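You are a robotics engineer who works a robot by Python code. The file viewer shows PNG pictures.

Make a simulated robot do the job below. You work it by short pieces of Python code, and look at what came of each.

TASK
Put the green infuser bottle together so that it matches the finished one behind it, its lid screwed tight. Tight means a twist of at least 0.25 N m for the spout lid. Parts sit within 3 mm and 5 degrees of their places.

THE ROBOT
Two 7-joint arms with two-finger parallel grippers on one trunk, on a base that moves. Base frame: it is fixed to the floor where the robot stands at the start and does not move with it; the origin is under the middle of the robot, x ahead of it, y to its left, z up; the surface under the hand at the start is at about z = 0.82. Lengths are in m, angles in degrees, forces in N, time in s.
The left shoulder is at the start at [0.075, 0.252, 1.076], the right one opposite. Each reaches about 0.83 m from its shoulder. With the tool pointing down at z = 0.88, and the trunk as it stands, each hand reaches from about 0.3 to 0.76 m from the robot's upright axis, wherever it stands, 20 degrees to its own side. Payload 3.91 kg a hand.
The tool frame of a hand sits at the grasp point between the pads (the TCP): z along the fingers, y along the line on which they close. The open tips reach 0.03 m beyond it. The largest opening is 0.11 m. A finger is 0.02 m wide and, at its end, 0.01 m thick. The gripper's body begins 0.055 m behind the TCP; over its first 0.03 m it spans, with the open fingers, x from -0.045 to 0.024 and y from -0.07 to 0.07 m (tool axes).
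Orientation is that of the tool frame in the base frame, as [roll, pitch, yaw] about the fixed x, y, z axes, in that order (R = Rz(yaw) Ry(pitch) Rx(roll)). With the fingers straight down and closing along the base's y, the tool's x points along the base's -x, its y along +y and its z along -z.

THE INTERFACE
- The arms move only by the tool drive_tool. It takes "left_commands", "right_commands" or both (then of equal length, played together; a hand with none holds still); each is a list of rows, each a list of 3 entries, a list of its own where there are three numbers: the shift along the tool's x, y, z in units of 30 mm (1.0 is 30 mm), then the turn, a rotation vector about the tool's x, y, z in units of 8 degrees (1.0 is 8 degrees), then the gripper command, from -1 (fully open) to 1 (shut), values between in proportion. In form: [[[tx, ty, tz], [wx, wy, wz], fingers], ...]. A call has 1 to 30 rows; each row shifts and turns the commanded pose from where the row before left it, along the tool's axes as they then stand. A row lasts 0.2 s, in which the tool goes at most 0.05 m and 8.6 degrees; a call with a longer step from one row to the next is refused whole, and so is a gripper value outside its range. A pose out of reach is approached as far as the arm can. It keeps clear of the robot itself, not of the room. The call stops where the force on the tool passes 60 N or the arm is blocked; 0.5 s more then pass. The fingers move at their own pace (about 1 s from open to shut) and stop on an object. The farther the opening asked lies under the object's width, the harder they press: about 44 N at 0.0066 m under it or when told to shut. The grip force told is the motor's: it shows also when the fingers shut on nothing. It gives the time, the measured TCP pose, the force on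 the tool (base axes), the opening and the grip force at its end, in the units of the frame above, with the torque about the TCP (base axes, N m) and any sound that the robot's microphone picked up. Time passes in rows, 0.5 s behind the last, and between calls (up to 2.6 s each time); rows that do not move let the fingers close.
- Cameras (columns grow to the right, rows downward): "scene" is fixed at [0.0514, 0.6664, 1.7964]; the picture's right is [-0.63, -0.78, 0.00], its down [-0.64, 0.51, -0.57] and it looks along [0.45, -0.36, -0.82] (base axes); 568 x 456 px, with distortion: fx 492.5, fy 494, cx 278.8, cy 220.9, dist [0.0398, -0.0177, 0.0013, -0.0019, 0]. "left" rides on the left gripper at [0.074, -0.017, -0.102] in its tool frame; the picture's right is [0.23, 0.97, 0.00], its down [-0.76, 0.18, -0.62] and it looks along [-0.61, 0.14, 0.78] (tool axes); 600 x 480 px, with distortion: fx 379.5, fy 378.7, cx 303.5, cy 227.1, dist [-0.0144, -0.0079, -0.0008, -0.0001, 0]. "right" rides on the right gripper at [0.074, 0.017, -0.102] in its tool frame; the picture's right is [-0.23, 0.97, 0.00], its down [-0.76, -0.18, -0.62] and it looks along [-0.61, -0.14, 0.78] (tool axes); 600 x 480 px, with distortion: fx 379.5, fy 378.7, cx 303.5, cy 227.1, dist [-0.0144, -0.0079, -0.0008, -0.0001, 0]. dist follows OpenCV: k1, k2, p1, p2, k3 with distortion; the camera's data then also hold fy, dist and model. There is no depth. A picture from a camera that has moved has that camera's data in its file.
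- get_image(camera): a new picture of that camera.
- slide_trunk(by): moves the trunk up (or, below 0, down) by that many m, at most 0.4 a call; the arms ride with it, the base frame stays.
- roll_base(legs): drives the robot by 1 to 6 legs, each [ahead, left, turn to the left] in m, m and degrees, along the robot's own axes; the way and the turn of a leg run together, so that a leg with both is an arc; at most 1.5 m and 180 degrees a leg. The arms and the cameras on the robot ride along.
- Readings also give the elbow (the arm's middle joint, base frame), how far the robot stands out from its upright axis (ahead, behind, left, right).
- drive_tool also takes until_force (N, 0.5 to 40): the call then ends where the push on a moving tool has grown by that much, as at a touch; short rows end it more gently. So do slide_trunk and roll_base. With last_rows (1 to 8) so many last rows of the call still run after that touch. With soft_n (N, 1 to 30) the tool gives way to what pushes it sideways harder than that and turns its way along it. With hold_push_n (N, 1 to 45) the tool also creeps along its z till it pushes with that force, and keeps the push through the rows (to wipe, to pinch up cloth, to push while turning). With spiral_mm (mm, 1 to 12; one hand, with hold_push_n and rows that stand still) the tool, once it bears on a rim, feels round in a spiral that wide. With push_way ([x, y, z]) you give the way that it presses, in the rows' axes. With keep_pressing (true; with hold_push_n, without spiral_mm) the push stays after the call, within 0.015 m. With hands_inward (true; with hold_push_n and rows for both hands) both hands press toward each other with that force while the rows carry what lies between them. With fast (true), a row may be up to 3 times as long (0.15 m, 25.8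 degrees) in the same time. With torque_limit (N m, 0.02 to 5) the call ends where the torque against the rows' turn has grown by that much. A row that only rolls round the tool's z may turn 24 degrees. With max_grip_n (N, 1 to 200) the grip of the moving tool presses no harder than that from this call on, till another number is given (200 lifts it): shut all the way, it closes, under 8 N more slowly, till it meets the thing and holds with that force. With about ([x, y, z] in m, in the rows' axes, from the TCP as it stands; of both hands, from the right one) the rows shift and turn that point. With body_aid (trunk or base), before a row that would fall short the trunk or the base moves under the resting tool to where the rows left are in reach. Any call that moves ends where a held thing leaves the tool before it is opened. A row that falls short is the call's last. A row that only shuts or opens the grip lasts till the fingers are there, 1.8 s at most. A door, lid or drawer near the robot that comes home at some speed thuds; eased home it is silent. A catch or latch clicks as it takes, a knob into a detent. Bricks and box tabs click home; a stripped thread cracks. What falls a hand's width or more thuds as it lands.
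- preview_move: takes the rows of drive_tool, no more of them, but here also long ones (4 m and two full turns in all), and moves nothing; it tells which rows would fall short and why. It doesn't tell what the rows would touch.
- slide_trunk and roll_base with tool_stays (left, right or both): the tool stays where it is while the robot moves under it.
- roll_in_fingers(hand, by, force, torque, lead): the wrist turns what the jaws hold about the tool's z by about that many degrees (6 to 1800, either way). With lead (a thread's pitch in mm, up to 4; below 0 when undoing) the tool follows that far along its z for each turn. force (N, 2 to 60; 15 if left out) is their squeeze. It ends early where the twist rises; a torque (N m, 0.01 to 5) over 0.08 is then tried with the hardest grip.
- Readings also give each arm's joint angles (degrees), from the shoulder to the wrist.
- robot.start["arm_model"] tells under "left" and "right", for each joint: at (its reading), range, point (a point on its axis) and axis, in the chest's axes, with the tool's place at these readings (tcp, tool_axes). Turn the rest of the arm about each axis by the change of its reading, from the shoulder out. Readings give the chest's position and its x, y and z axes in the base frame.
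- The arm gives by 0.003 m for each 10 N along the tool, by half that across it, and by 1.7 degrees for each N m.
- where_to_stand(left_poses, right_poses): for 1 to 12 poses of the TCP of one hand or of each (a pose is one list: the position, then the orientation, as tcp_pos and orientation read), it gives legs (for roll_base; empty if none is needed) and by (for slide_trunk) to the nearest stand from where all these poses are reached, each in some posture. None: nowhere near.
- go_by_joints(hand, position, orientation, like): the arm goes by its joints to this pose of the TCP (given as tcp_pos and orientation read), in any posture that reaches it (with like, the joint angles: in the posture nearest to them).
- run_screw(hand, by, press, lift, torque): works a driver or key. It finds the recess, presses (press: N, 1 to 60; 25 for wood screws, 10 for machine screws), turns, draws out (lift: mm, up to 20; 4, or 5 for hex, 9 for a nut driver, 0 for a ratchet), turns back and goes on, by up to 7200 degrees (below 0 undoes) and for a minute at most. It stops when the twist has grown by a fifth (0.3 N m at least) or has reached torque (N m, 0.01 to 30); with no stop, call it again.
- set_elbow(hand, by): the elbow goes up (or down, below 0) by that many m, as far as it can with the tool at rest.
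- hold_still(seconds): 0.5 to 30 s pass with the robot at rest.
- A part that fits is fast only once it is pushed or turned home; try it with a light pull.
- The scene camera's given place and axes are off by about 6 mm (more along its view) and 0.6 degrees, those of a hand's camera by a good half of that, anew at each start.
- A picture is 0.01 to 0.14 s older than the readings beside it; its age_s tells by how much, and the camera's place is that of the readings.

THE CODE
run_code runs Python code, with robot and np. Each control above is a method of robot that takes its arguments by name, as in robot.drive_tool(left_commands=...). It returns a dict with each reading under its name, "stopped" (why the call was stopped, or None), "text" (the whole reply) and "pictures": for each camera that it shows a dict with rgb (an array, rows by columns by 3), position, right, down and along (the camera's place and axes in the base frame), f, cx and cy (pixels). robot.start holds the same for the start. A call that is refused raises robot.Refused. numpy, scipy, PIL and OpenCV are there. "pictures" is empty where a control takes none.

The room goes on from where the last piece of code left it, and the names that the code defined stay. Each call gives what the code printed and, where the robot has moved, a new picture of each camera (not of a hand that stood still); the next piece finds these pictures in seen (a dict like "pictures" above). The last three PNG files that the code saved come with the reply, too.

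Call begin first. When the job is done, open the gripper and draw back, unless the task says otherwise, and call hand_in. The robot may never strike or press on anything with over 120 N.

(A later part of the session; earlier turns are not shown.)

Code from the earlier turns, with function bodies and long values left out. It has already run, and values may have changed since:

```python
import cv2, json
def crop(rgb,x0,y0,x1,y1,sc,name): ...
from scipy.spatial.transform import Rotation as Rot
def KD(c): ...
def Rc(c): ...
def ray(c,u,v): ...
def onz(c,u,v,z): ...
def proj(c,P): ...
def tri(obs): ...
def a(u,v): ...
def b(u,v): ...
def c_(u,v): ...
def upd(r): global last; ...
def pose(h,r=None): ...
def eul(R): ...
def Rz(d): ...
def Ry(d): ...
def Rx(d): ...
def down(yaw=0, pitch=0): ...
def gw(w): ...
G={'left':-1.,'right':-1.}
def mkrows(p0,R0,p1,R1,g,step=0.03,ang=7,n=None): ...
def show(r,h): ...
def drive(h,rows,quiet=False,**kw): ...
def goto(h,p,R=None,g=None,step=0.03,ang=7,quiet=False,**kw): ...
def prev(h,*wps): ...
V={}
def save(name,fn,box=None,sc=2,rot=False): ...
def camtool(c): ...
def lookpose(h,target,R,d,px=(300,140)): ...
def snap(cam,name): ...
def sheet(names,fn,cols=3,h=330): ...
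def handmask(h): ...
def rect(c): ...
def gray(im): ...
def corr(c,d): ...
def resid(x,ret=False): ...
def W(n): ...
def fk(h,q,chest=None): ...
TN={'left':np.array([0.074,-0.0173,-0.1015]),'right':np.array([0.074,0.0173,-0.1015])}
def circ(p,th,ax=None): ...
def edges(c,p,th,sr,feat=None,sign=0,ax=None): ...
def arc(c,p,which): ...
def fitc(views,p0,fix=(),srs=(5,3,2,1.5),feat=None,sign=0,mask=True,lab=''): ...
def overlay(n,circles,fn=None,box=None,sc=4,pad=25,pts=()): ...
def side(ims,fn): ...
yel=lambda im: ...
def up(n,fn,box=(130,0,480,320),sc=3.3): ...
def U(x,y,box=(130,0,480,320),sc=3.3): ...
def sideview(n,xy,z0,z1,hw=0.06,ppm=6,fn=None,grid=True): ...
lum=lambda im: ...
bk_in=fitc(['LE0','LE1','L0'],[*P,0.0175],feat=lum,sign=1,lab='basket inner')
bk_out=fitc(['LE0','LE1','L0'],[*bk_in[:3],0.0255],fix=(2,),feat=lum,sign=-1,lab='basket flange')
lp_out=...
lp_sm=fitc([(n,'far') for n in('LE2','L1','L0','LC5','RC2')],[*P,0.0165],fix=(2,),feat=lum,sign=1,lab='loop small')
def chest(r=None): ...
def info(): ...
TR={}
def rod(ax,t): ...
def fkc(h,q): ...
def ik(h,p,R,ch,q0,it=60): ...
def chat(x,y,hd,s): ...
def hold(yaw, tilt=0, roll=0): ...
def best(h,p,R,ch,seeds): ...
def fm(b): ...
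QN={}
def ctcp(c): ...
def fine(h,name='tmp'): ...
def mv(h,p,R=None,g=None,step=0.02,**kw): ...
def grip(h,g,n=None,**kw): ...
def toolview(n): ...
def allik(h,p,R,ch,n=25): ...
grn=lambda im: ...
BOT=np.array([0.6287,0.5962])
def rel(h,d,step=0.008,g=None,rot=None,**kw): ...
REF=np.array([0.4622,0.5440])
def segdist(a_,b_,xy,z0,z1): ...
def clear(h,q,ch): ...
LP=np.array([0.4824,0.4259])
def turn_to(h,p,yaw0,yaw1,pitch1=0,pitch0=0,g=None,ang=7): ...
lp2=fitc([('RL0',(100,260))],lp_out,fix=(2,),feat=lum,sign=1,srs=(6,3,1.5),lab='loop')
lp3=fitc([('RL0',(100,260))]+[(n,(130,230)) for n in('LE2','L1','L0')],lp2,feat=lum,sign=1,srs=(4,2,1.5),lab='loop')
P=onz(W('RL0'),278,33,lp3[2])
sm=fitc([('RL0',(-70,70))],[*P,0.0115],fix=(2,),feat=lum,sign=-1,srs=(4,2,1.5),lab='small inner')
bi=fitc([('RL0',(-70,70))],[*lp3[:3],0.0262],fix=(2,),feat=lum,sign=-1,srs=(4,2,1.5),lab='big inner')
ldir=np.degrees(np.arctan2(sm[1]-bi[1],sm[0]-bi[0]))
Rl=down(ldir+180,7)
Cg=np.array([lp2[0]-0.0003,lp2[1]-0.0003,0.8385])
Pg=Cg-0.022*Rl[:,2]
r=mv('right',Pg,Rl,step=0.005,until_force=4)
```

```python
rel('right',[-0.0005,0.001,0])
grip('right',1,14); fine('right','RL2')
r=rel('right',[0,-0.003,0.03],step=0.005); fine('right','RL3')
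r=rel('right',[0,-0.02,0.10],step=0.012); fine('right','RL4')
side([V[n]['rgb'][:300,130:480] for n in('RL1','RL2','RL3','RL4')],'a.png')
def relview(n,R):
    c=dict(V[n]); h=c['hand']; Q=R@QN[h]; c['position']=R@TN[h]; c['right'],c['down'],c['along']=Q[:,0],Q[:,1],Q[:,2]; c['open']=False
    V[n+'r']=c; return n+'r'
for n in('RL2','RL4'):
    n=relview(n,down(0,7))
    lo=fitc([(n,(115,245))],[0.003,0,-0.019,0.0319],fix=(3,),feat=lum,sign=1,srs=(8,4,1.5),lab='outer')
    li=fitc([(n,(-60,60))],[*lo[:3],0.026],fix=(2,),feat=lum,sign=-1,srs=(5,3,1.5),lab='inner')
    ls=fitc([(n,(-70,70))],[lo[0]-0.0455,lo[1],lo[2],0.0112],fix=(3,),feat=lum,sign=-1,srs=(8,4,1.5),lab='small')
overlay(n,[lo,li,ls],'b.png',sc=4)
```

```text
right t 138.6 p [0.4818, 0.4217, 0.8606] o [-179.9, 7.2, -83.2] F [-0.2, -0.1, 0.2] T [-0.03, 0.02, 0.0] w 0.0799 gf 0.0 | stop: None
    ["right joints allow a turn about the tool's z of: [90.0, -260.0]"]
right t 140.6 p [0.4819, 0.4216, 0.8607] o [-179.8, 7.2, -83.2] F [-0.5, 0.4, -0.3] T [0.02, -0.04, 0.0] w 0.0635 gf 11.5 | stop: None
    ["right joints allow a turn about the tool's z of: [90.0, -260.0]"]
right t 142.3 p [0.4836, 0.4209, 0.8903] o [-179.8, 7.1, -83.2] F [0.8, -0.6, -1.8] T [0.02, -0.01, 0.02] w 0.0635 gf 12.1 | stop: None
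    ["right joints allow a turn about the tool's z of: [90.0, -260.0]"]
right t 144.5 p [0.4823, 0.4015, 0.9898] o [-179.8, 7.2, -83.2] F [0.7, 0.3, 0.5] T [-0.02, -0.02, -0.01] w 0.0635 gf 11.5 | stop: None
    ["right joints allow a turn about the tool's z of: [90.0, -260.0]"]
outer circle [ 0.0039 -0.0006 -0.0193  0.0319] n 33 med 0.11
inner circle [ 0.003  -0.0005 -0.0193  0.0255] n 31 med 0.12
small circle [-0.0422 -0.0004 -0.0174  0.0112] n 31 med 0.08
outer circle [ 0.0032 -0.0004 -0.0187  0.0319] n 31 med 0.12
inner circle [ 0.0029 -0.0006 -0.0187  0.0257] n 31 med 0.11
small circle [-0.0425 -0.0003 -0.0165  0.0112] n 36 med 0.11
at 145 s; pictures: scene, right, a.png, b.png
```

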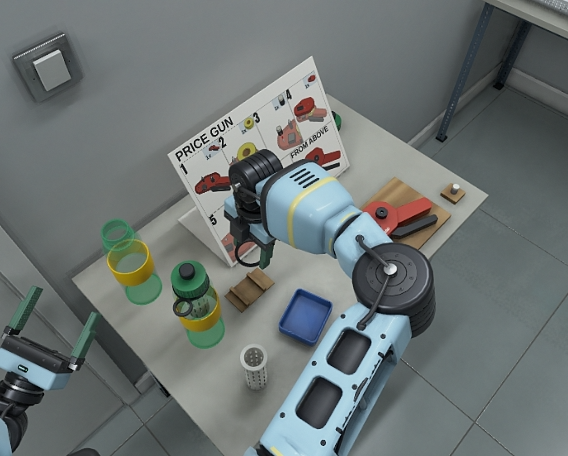

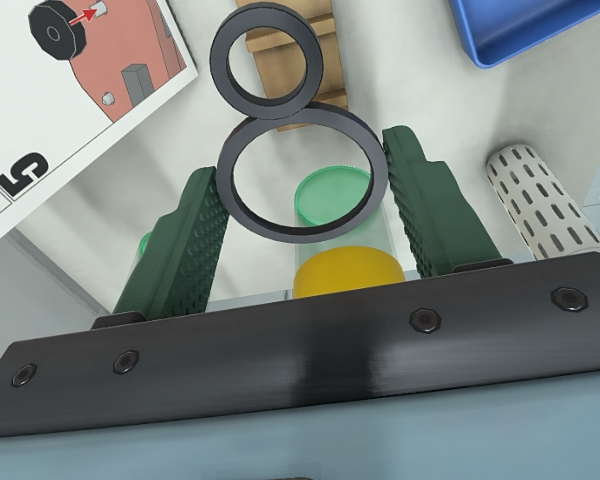

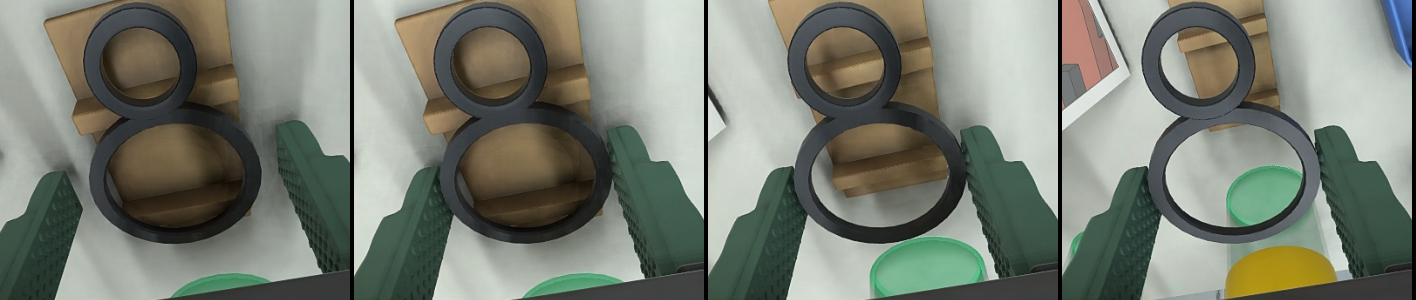

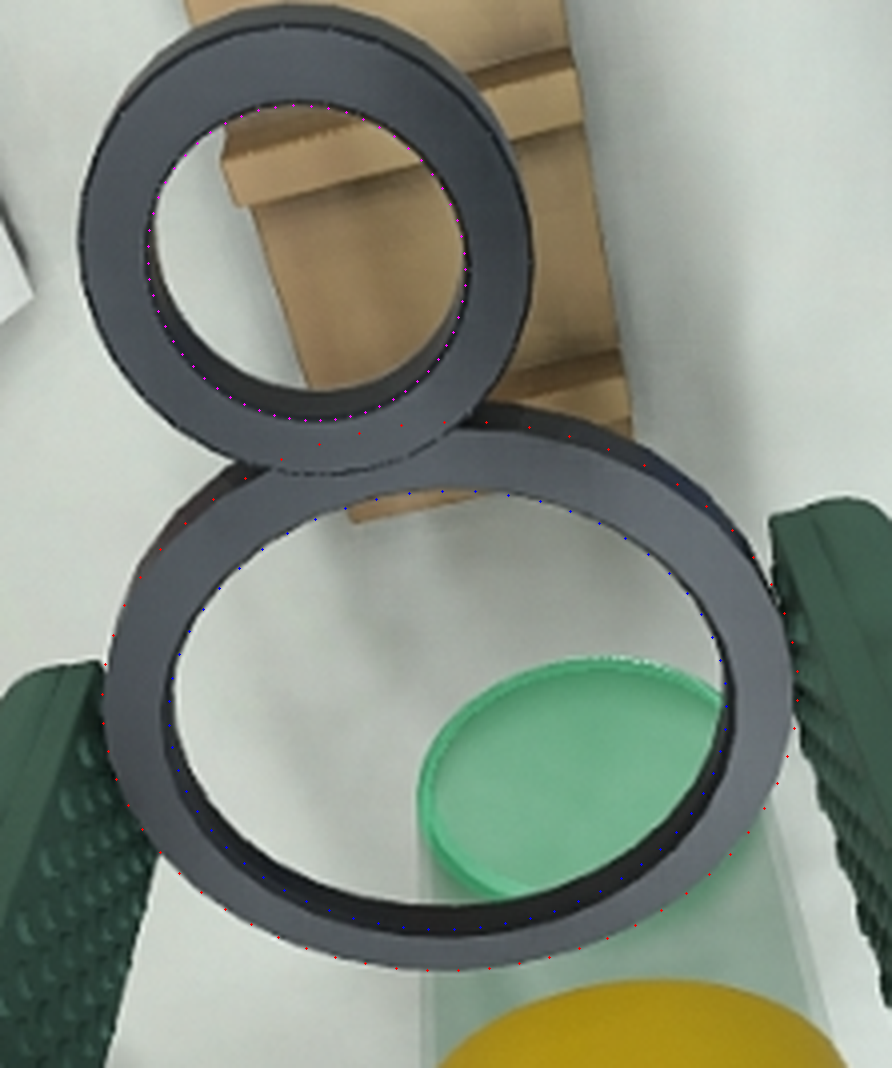

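```python
mv('right',[0.49,0.38,1.16],down(96.8,7),step=0.025)
r=turn_to('right',[0.51,0.39,1.18],-263.2,-50.5,7,7); print(r['right_elbow'],r['right_joint angles'])
Rl=down(-50.5,7); loff=Rz(-50.5)@np.array([0.0033,-0.0005,-0.019])
mv('right',np.array([*BOT,1.15])-loff,Rl,step=0.025)
r=mv('right',np.array([*BOT,1.075])-loff,Rl,step=0.012)
fine('right','RL5'); fine('left','LW6')
n=relview('RL5',down(0,7))
lo=fitc([(n,(115,245))],[0.003,0,-0.019,0.0319],fix=(3,),feat=lum,sign=1,srs=(4,1.5),lab='loop outer')
Pm=Rz(50.5)@(np.array([*BOT,1.0573])-ctcp(V['RL5'])[0])
mt=fitc([(n,(100,260))],[*Pm,0.0246],fix=(2,),feat=grn,sign=-1,srs=(4,2,1.5),lab='mouth')
side([overlay(n,[mt,lo],sc=4),sideview('LW6',BOT,1.0,1.11,ppm=7)],'a.png')
```

```text
right t 146.4 p [0.4884, 0.3814, 1.1609] o [-179.8, 7.1, -83.2] F [0.3, -0.1, -0.5] T [0.01, -0.03, 0.0] w 0.0635 gf 11.9 | stop: None
    ["right joints allow a turn about the tool's z of: [90.0, -250.0]"]
right t 153.5 p [0.5099, 0.3907, 1.1781] o [-179.7, 7.3, 129.5] F [-0.2, 0.0, 0.0] T [0.03, -0.02, 0.0] w 0.0635 gf 12.3 | stop: None
    ["right joints allow a turn about the tool's z of: [290.0, -40.0]"]
[0.1932, 0.4017, 1.2949] [139.0, 57.9, -105.3, 81.1, -82.5, 98.6, -123.3]
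right t 156.1 p [0.6278, 0.5963, 1.1719] o [179.9, 6.6, 129.4] F [-0.7, -0.3, -0.2] T [-0.01, -0.02, 0.0] w 0.0635 gf 11.0 | stop: None
    ["right joints allow a turn about the tool's z of: [280.0, -70.0]"]
right t 157.8 p [0.6255, 0.6004, 1.0912] o [-180.0, 6.8, 129.6] F [0.0, -0.2, 0.3] T [0.01, 0.0, 0.02] w 0.0635 gf 11.6 | stop: None
    ["right joints allow a turn about the tool's z of: [270.0, -70.0]"]
loop outer circle [ 0.0037 -0.0006 -0.0192  0.0319] n 33 med 0.13
mouth circle [ 0.0056 -0.0004 -0.0336  0.0244] n 41 med 0.11
at 158 s; pictures: scene, right, a.png
```

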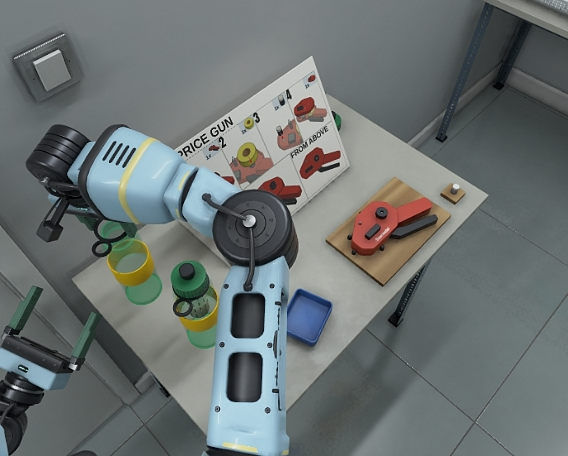

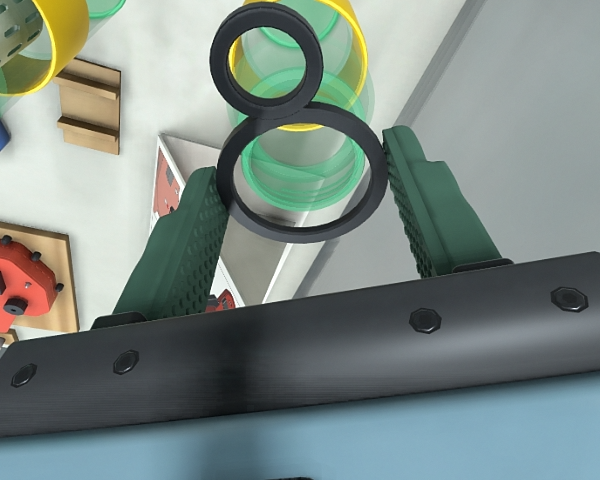

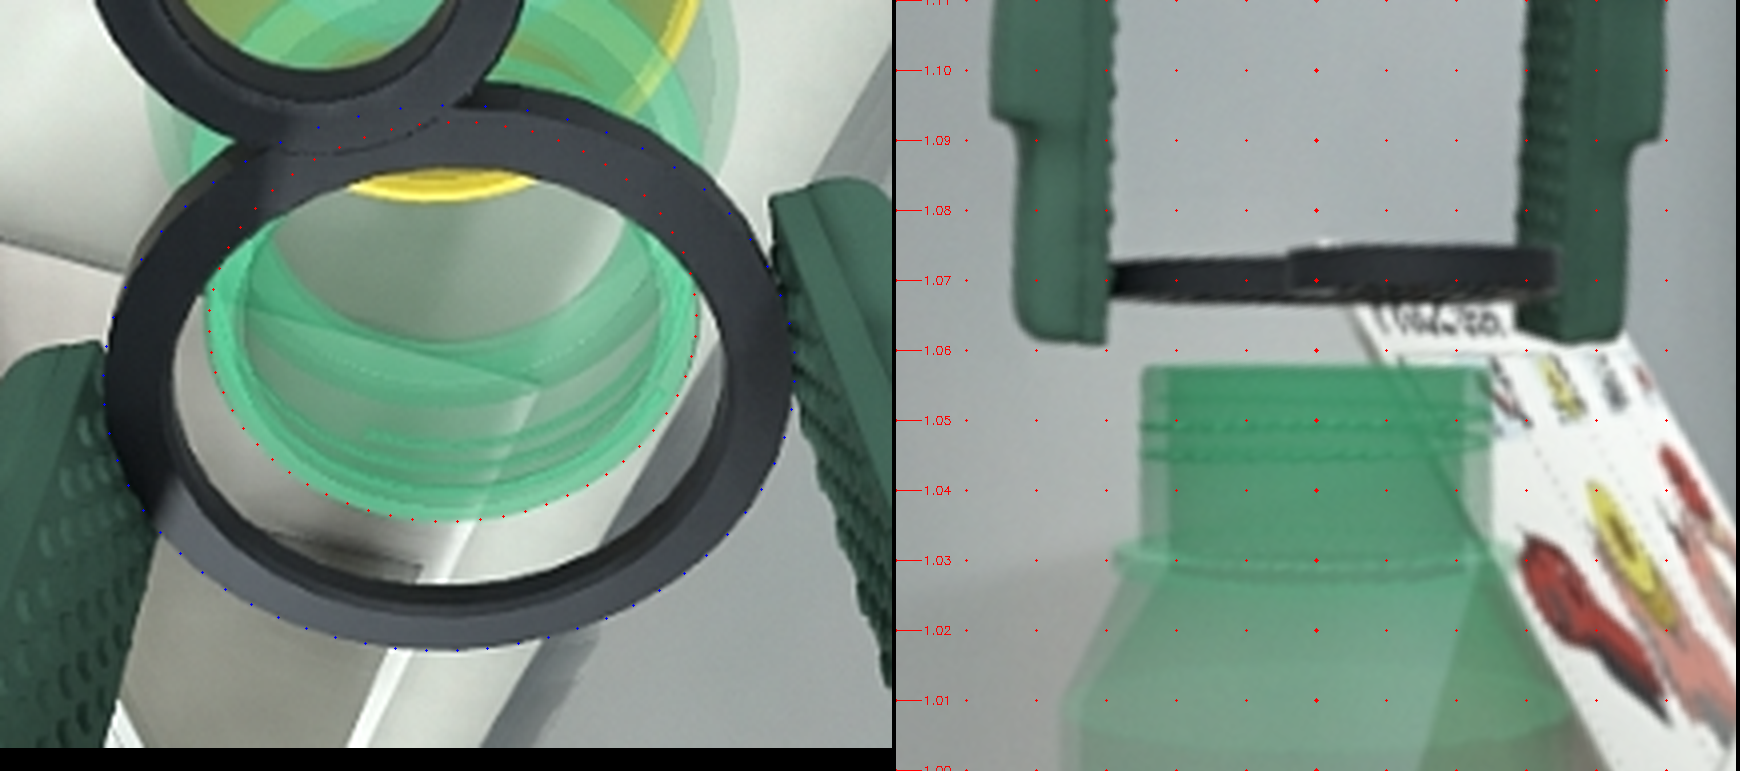

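```python
rel('right',Rz(-50.5)@np.array([0.002,0.0002,-0.008]),step=0.003,until_force=3)
fine('right','RL6'); fine('left','LW7')
n=relview('RL6',down(0,7))
mt=fitc([(n,(115,245))],[0.0035,-0.0005,-0.026,0.0245],fix=(2,),feat=grn,sign=-1,srs=(4,2,1.5),lab='mouth')
mt=fitc([(n,(115,245))],[0.0035,-0.0005,-0.026,0.0245],fix=(2,3),feat=grn,sign=-1,srs=(4,2,1.5),lab='mouth')
side([overlay(n,[mt,lo],sc=4),sideview('LW7',BOT,1.0,1.11,ppm=7)],'a.png')
```

```text
right t 158.8 p [0.6263, 0.5999, 1.0836] o [-180.0, 6.9, 129.6] F [-0.1, 0.3, -0.5] T [0.02, -0.02, 0.01] w 0.0635 gf 11.7 | stop: None
    ["right joints allow a turn about the tool's z of: [270.0, -70.0]"]
mouth circle [ 0.0038 -0.0012 -0.026   0.0246] n 33 med 0.02
mouth circle [ 0.0039 -0.0012 -0.026   0.0245] n 33 med 0.01
at 159 s; pictures: scene, right, a.png
```

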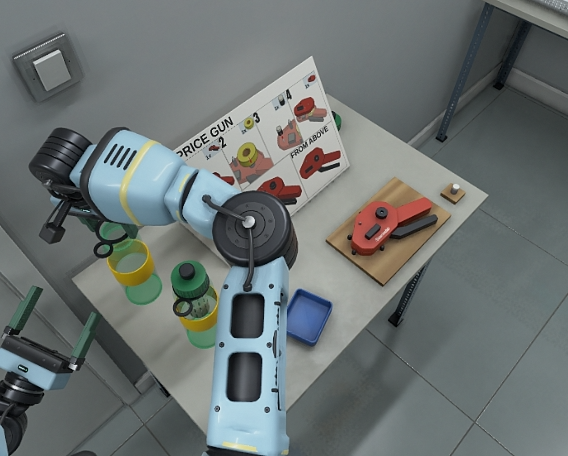

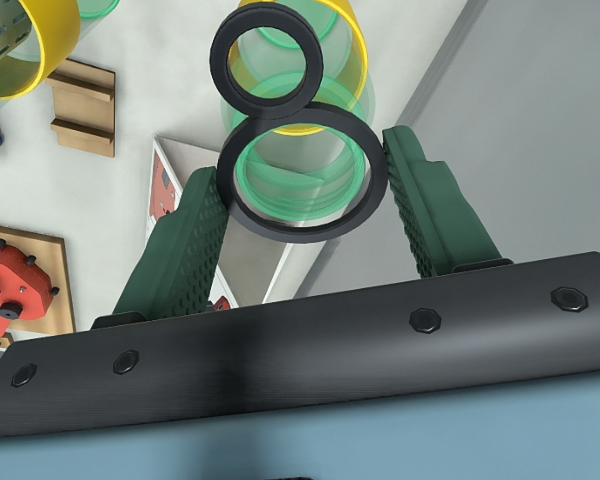

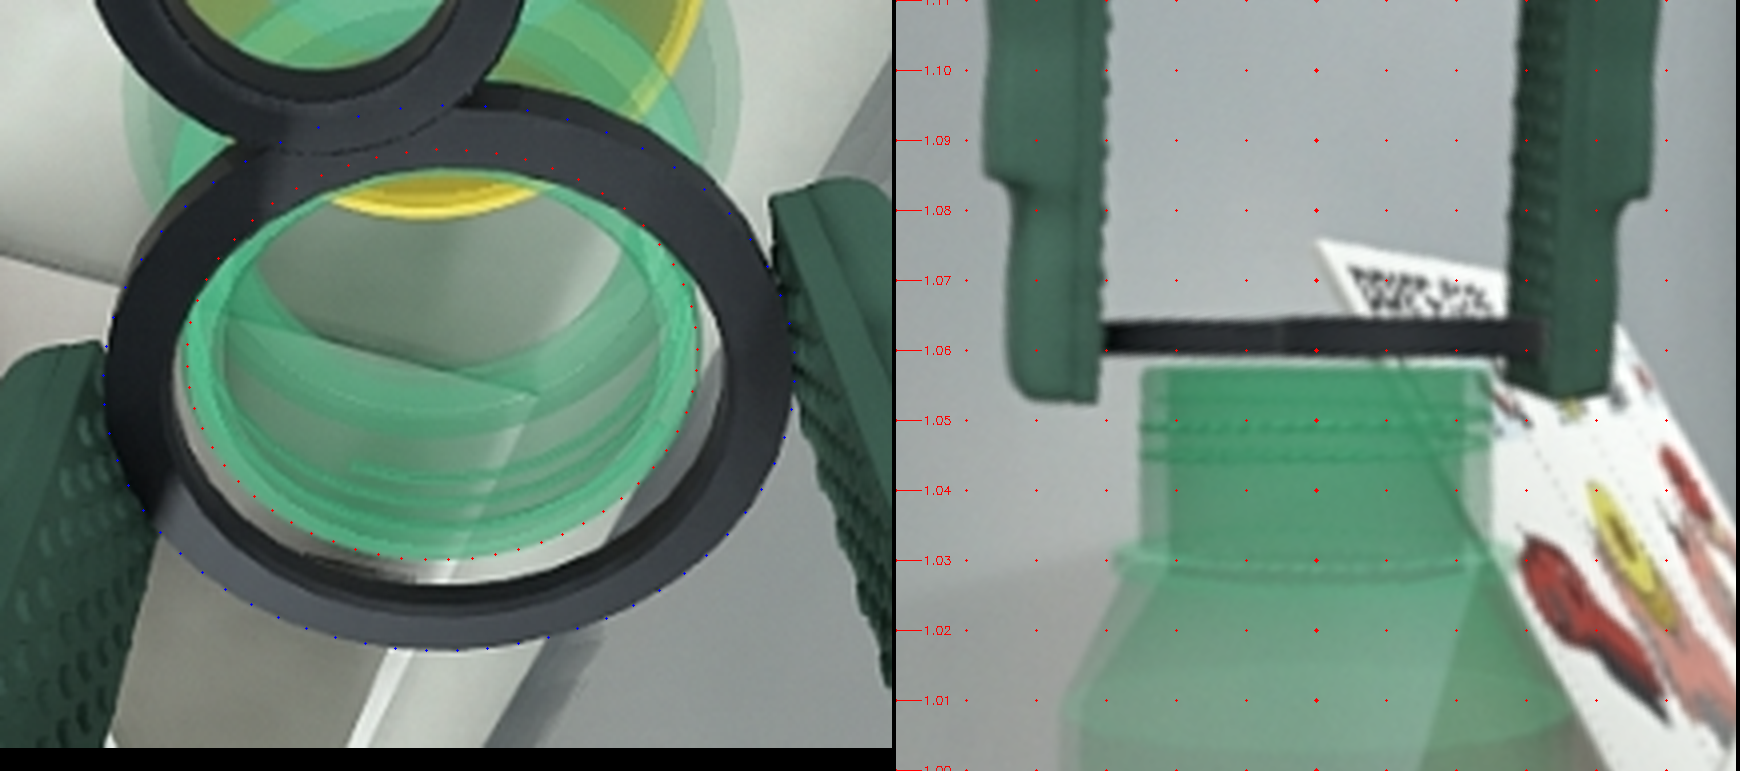

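```python
rel('right',Rz(-50.5)@np.array([0.0003,-0.0006,0]))
r=rel('right',[0,0,-0.008],step=0.001,until_force=3)
fine('right','RL7'); fine('left','LW8')
if not r['stopped']:
    r=rel('right',[0,0,-0.017],step=0.0015,until_force=3)
fine('right','RL8'); fine('left','LW9')
side([sideview(n,BOT,1.0,1.09,ppm=7) for n in('LW8','LW9')],'a.png')
side([cv2.resize(V[n]['rgb'][60:280,190:420],None,fx=3,fy=3,interpolation=cv2.INTER_CUBIC) for n in('RL7','RL8')],'b.png')
```

```text
right t 159.1 p [0.6261, 0.5999, 1.0836] o [-180.0, 6.9, 129.6] F [-0.6, -0.9, -0.4] T [-0.03, 0.02, 0.01] w 0.0635 gf 12.0 | stop: None
    ["right joints allow a turn about the tool's z of: [270.0, -70.0]"]
right t 161.2 p [0.6254, 0.598, 1.0743] o [-180.0, 6.8, 129.6] F [-0.4, -0.5, -0.5] T [0.02, -0.03, -0.01] w 0.0635 gf 11.8 | stop: None
    ["right joints allow a turn about the tool's z of: [270.0, -70.0]"]
right t 164.0 p [0.6255, 0.5982, 1.0581] o [-179.6, 7.0, 129.8] F [0.4, -0.1, 0.8] T [0.03, -0.01, -0.05] w 0.0635 gf 11.5 | stop: None
    ["right joints allow a turn about the tool's z of: [270.0, -70.0]"]
at 164 s; pictures: scene, right, a.png, b.png
```

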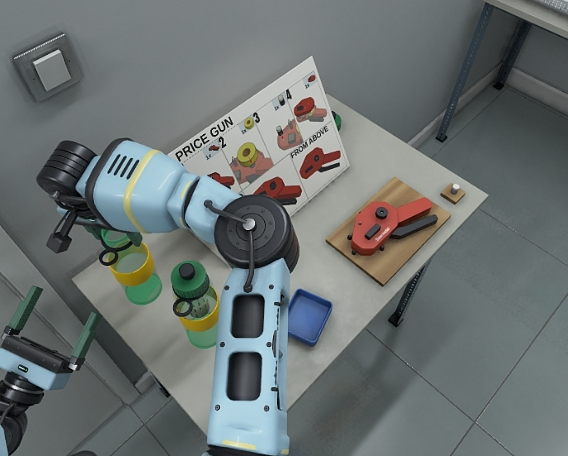

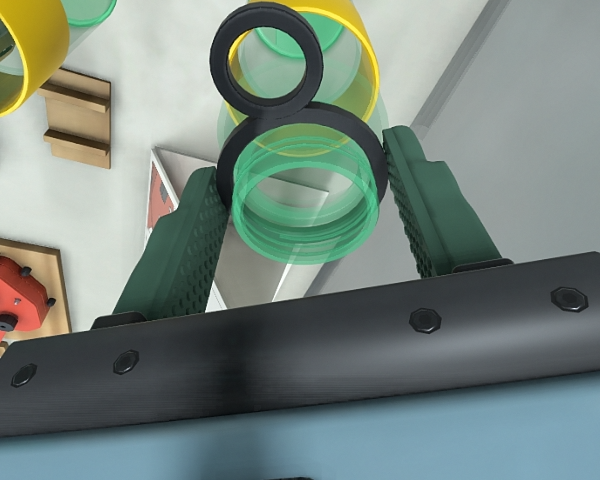

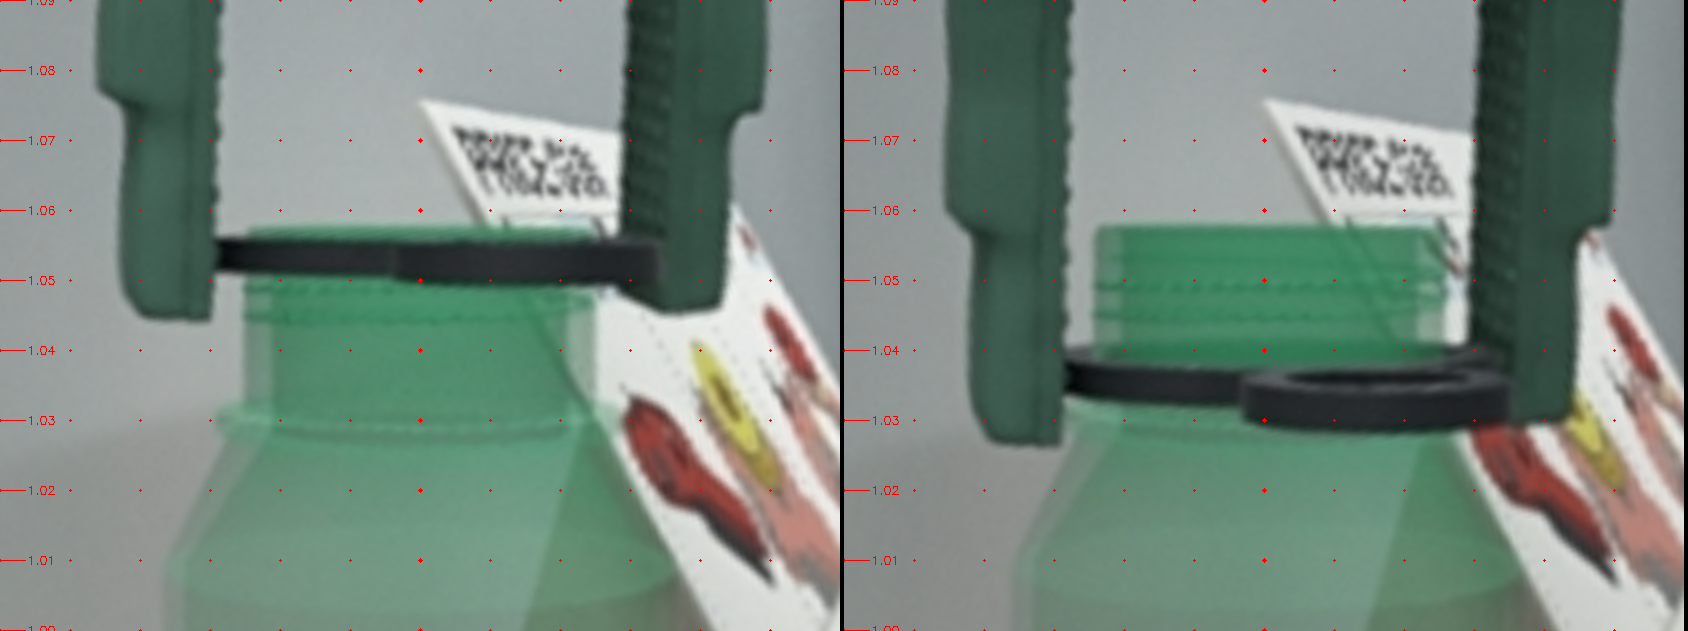

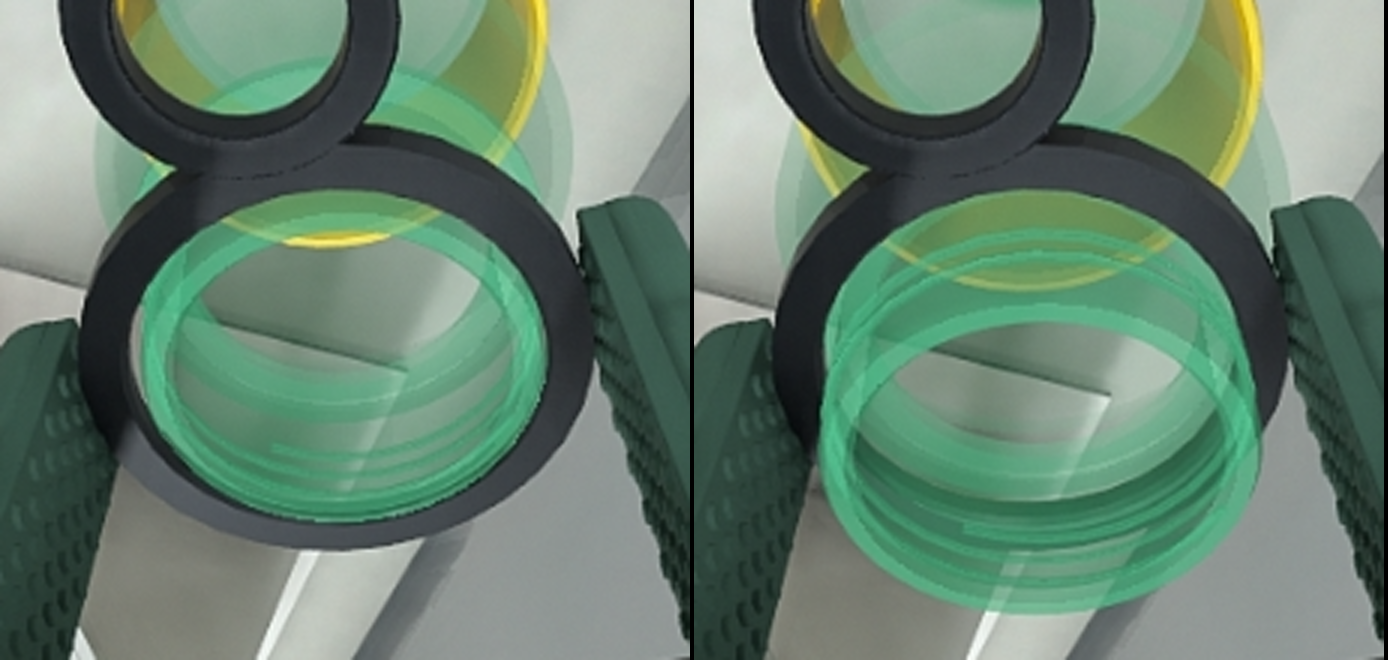

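```python
rel('right',Rz(-50.5)@np.array([0.0,0.0007,0]))
r=rel('right',[0,0,-0.007],step=0.001,until_force=3)
fine('left','LW10')
grip('right',gw(0.08))
fine('left','LW11')
r=rel('right',[0,0,0.09],step=0.012)
fine('right','RL9'); fine('left','LW12')
side([sideview(n,BOT,0.99,1.09,ppm=5) for n in('LW10','LW11','LW12')],'a.png')
```

```text
right t 164.5 p [0.6263, 0.5978, 1.0591] o [-179.6, 7.0, 129.8] F [-1.1, 0.1, 0.7] T [0.02, -0.01, 0.03] w 0.0635 gf 11.4 | stop: None
    ["right joints allow a turn about the tool's z of: [270.0, -70.0]"]
right t 166.2 p [0.6262, 0.5996, 1.0561] o [-179.6, 7.0, 129.8] F [1.2, 0.3, 1.0] T [0.02, -0.01, 0.01] w 0.0635 gf 11.3 | stop: stopped in row 6 (right hand): the force on the tool changed by as much as was asked; the commanded pose now lies on the row's line, as far along as the tool got
    ["right joints allow a turn about the tool's z of: [270.0, -70.0]", "stopped in row 6 (right hand): the force on the tool changed by as much as was asked; the commanded pose now lies on the row's line, as far along as the tool got"]
right t 167.2 p [0.6262, 0.5996, 1.0561] o [-179.6, 7.0, 129.8] F [-0.1, 0.5, 0.7] T [-0.03, 0.01, 0.0] w 0.0805 gf 0.1 | stop: None
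    ["right joints allow a turn about the tool's z of: [270.0, -70.0]"]
right t 169.2 p [0.6247, 0.5993, 1.1455] o [-179.6, 6.9, 129.8] F [0.9, -0.2, -0.7] T [-0.02, -0.01, -0.01] w 0.0805 gf 0.1 | stop: None
    ["right joints allow a turn about the tool's z of: [280.0, -70.0]"]
at 169 s; pictures: scene, right, a.png
```

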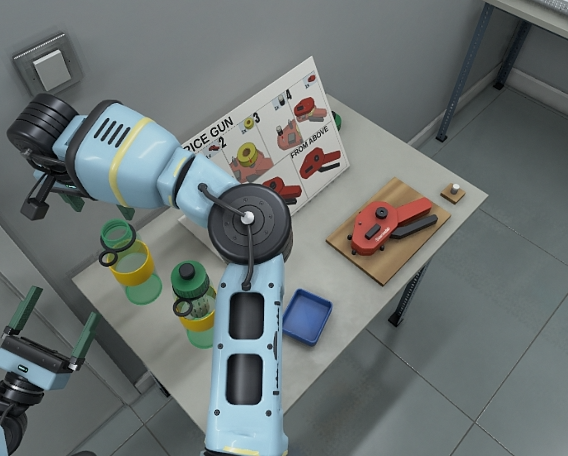

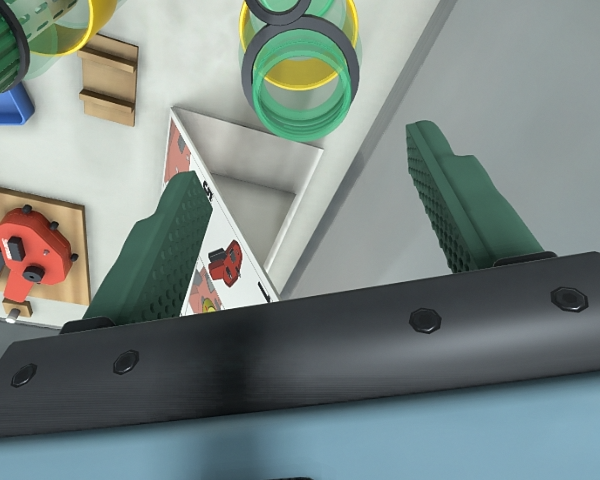

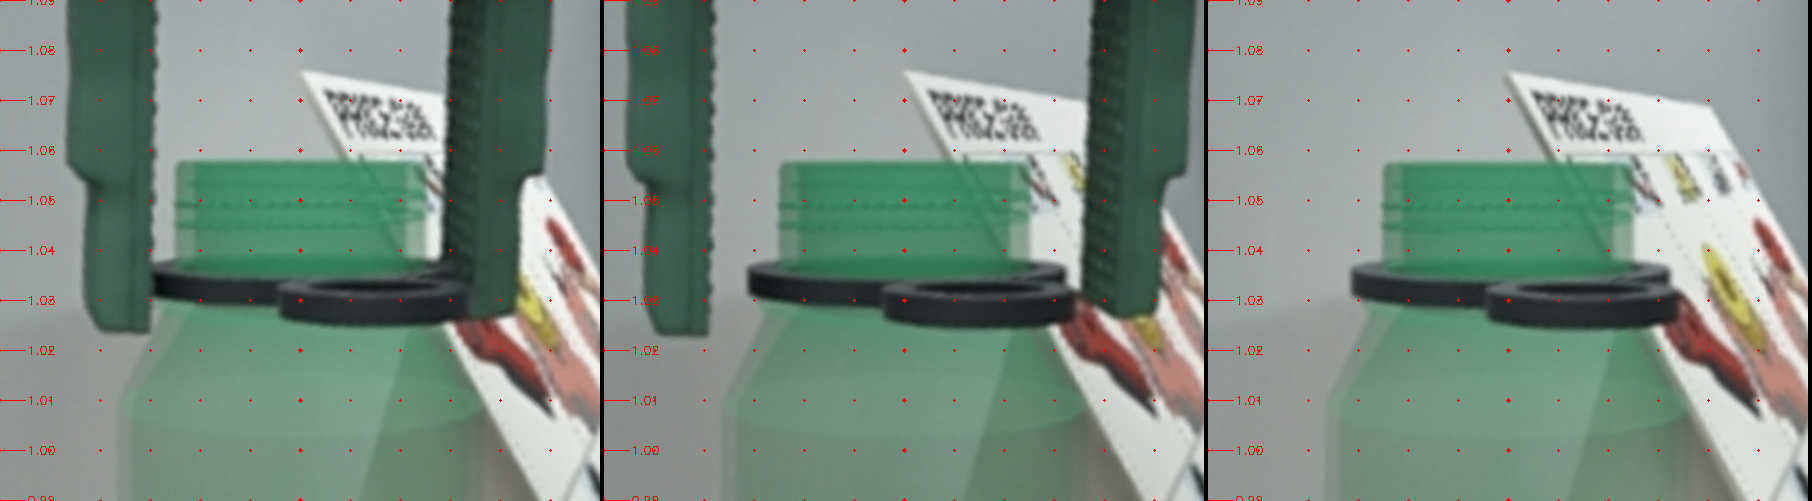

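```python
mv('right',[0.61,0.59,1.19],down(-40),step=0.02)
prev('right',([0.45,0.48,1.19],down(-20)),([0.312,0.515,1.17],down(-5)),([0.312,0.52,0.976],down(-5)))
mv('right',[0.45,0.48,1.19],down(-20),step=0.025,g=gw(0.07))
r=mv('right',[0.310,0.515,1.16],down(-5),step=0.025); print(r['right_elbow'],r['right_joint angles'])
r=mv('right',[0.310,0.520,1.03],down(-5),step=0.015); print(r['right_elbow'],r['right_joint angles'])
fine('right','RK0'); V['RK0']['open']=False
k1=fitc(['RK0'],[*bk_in[:2],0.954,0.017],fix=(3,),feat=lum,sign=1,srs=(8,4,1.5),lab='inner')
k2=fitc(['RK0'],[*k1[:2],0.954,0.017],fix=(2,),feat=lum,sign=1,srs=(4,1.5),lab='inner')
overlay('RK0',[k1,k2,bk_out],'a.png',sc=5)
```

```text
right t 170.2 p [0.6087, 0.5887, 1.1916] o [179.8, 0.3, 140.0] F [-0.4, 0.0, -0.1] T [0.01, -0.01, 0.01] w 0.0805 gf 0.1 | stop: None
    ["right joints allow a turn about the tool's z of: [300.0, -50.0]"]
8 every row is in reach
right t 172.6 p [0.4474, 0.4785, 1.1923] o [-180.0, -0.1, 159.9] F [0.0, 0.0, -0.4] T [0.01, -0.03, -0.01] w 0.0697 gf 0.1 | stop: None
    ["right joints allow a turn about the tool's z of: [310.0, -30.0]"]
right t 174.2 p [0.3092, 0.5158, 1.1605] o [-179.8, 0.2, 174.9] F [0.3, -0.5, 0.6] T [-0.05, 0.02, -0.04] w 0.0697 gf 0.1 | stop: None
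    ["right joints allow a turn about the tool's z of: [310.0, -30.0]"]
[0.0621, 0.3744, 1.2335] [137.9, 84.0, -89.7, 130.8, -67.9, 109.7, -139.5]
right t 176.3 p [0.3092, 0.5207, 1.029] o [179.8, -0.6, 174.9] F [0.2, -0.2, 0.4] T [0.0, 0.04, 0.0] w 0.0697 gf 0.1 | stop: None
    ["right joints allow a turn about the tool's z of: [310.0, -30.0]"]
[0.0367, 0.3753, 1.2072] [120.8, 89.2, -98.8, 138.1, -87.1, 92.3, -141.1]
inner circle [0.3154 0.523  0.954  0.017 ] n 84 med 0.1
inner circle [0.3154 0.523  0.954  0.017 ] n 84 med 0.09
at 176 s; pictures: scene, right, a.png
```

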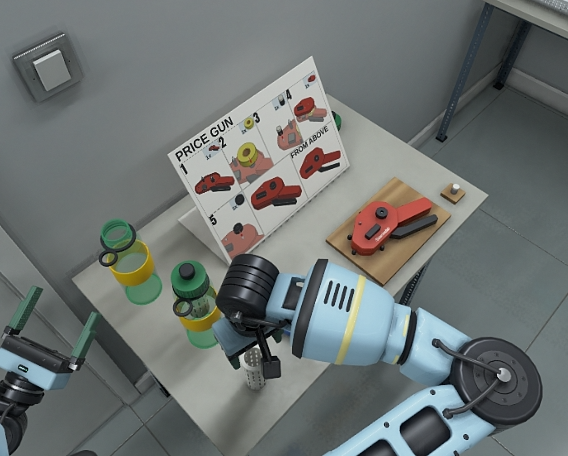

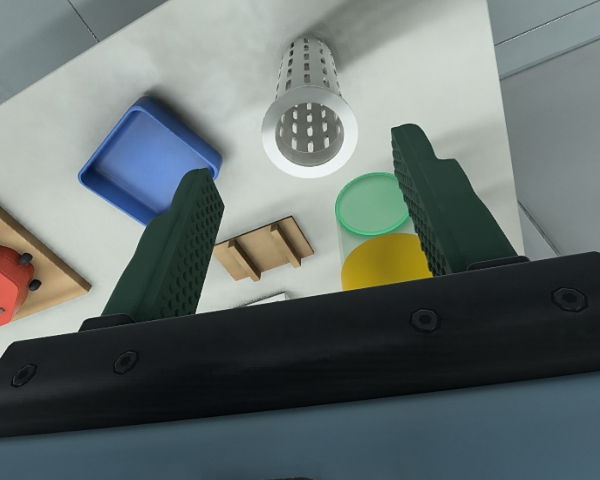

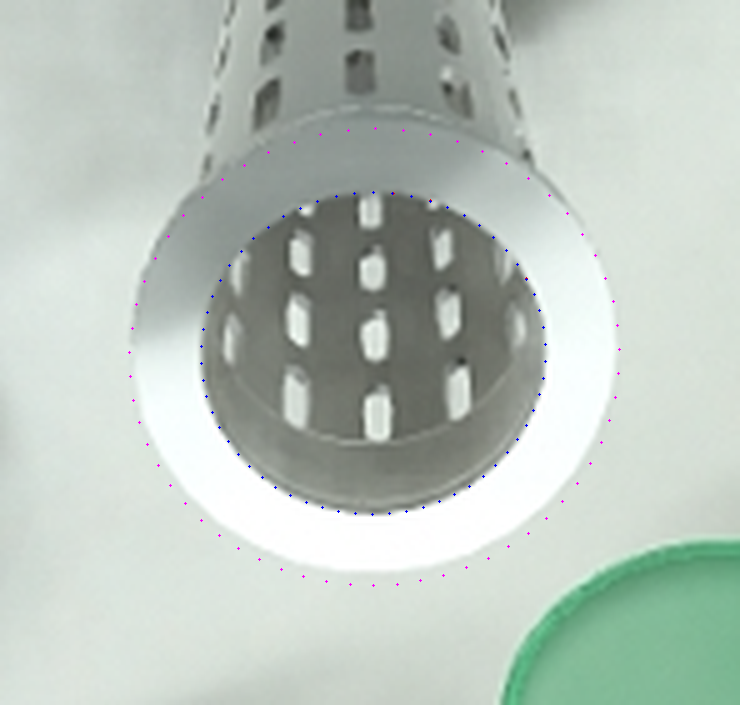

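```python
mv('right',[0.3157,0.5234,0.995],down(-5),step=0.008,g=gw(0.062))
r=mv('right',[0.3157,0.5234,0.9765],down(-5),step=0.004,until_force=3)
fine('right','RK1'); n=toolview('RK1')
k3=fitc([n],[0,0,-0.0225,0.017],fix=(3,),feat=lum,sign=1,srs=(8,4,1.5),lab='inner')
overlay(n,[k3,[*k3[:3],0.024]],'a.png',sc=4,pad=60); print(r['right_joint angles'])
```

```text
right t 177.9 p [0.3166, 0.5194, 0.9987] o [179.9, 0.0, 175.1] F [0.4, -0.1, -0.1] T [0.02, 0.0, -0.03] w 0.0638 gf 0.0 | stop: None
    ["right joints allow a turn about the tool's z of: [310.0, -30.0]"]
right t 179.8 p [0.3141, 0.5231, 0.9774] o [180.0, 0.3, 175.1] F [0.1, -0.5, -0.8] T [0.04, 0.0, -0.06] w 0.0634 gf 0.3 | stop: None
    ["right joints allow a turn about the tool's z of: [310.0, -30.0]"]
inner circle [ 0.0012 -0.0013 -0.0223  0.017 ] n 64 med 0.12
[113.5, 87.9, -103.1, 137.5, -96.4, 83.9, -140.3]
at 180 s; pictures: scene, right, a.png
```

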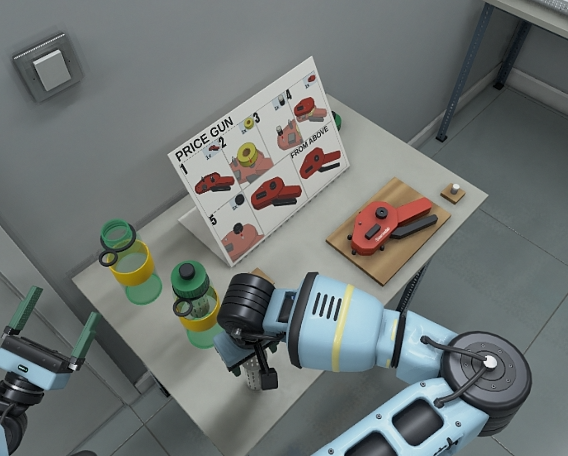

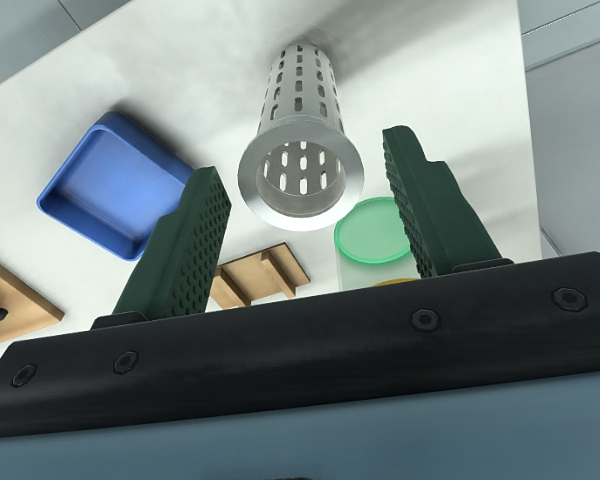

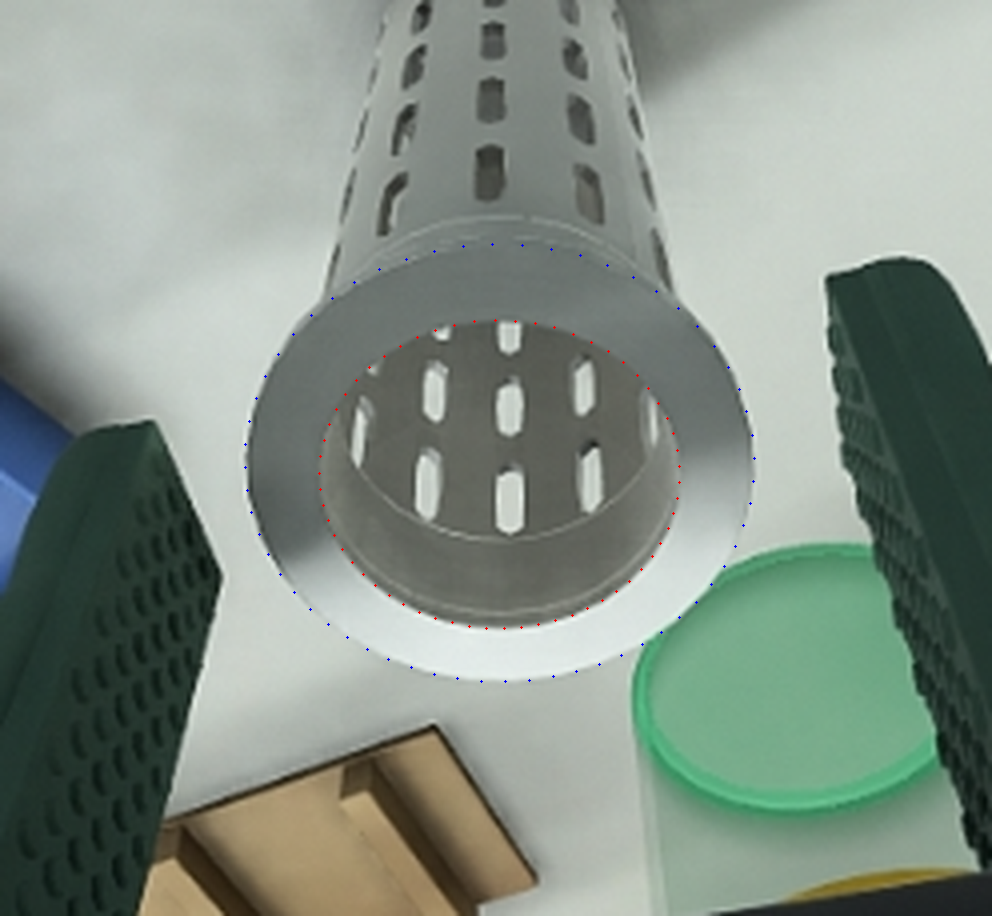

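```python
rel('right',Rz(-5)@np.array([0.001,-0.0007,0]))
grip('right',1,14); fine('right','RK2')
r=rel('right',[0,0,0.015],step=0.003); fine('right','RK3')
if r['right_width']>0.04:
    r=rel('right',[0,0,0.06],step=0.01); fine('right','RK4')
for n in('RK2','RK3','RK4'):
    k3=fitc([toolview(n)],[0,0,-0.0225,0.017],fix=(3,),feat=lum,sign=1,srs=(8,4,1.5),lab='inner')
side([cv2.resize(V[n]['rgb'][20:240,200:410],None,fx=2.6,fy=2.6,interpolation=cv2.INTER_CUBIC) for n in('RK2','RK3','RK4')],'a.png')
```

```text
right t 180.6 p [0.3159, 0.5223, 0.9753] o [180.0, 0.3, 175.1] F [-0.1, 0.4, 0.4] T [0.02, 0.01, -0.01] w 0.0632 gf 0.0 | stop: None
    ["right joints allow a turn about the tool's z of: [310.0, -30.0]"]
right t 182.4 p [0.3158, 0.5223, 0.9754] o [180.0, 0.3, 175.1] F [0.3, -0.7, -0.5] T [-0.01, 0.0, 0.04] w 0.0478 gf 12.5 | stop: None
    ["right joints allow a turn about the tool's z of: [310.0, -30.0]"]
right t 184.1 p [0.3152, 0.5221, 0.9911] o [180.0, 0.3, 175.1] F [-0.4, 0.9, -0.7] T [0.02, 0.0, 0.02] w 0.0478 gf 12.4 | stop: None
    ["right joints allow a turn about the tool's z of: [310.0, -30.0]"]
right t 185.6 p [0.3147, 0.5221, 1.0502] o [180.0, 0.3, 175.1] F [-0.6, -0.6, -0.8] T [0.0, 0.0, 0.0] w 0.0478 gf 12.6 | stop: None
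    ["right joints allow a turn about the tool's z of: [310.0, -30.0]"]
inner circle [ 0.0001 -0.0005 -0.022   0.017 ] n 59 med 0.11
inner circle [-0.     -0.0005 -0.0218  0.017 ] n 60 med 0.12
inner circle [-0.     -0.0005 -0.0218  0.017 ] n 74 med 0.11
at 186 s; pictures: scene, right, a.png
```

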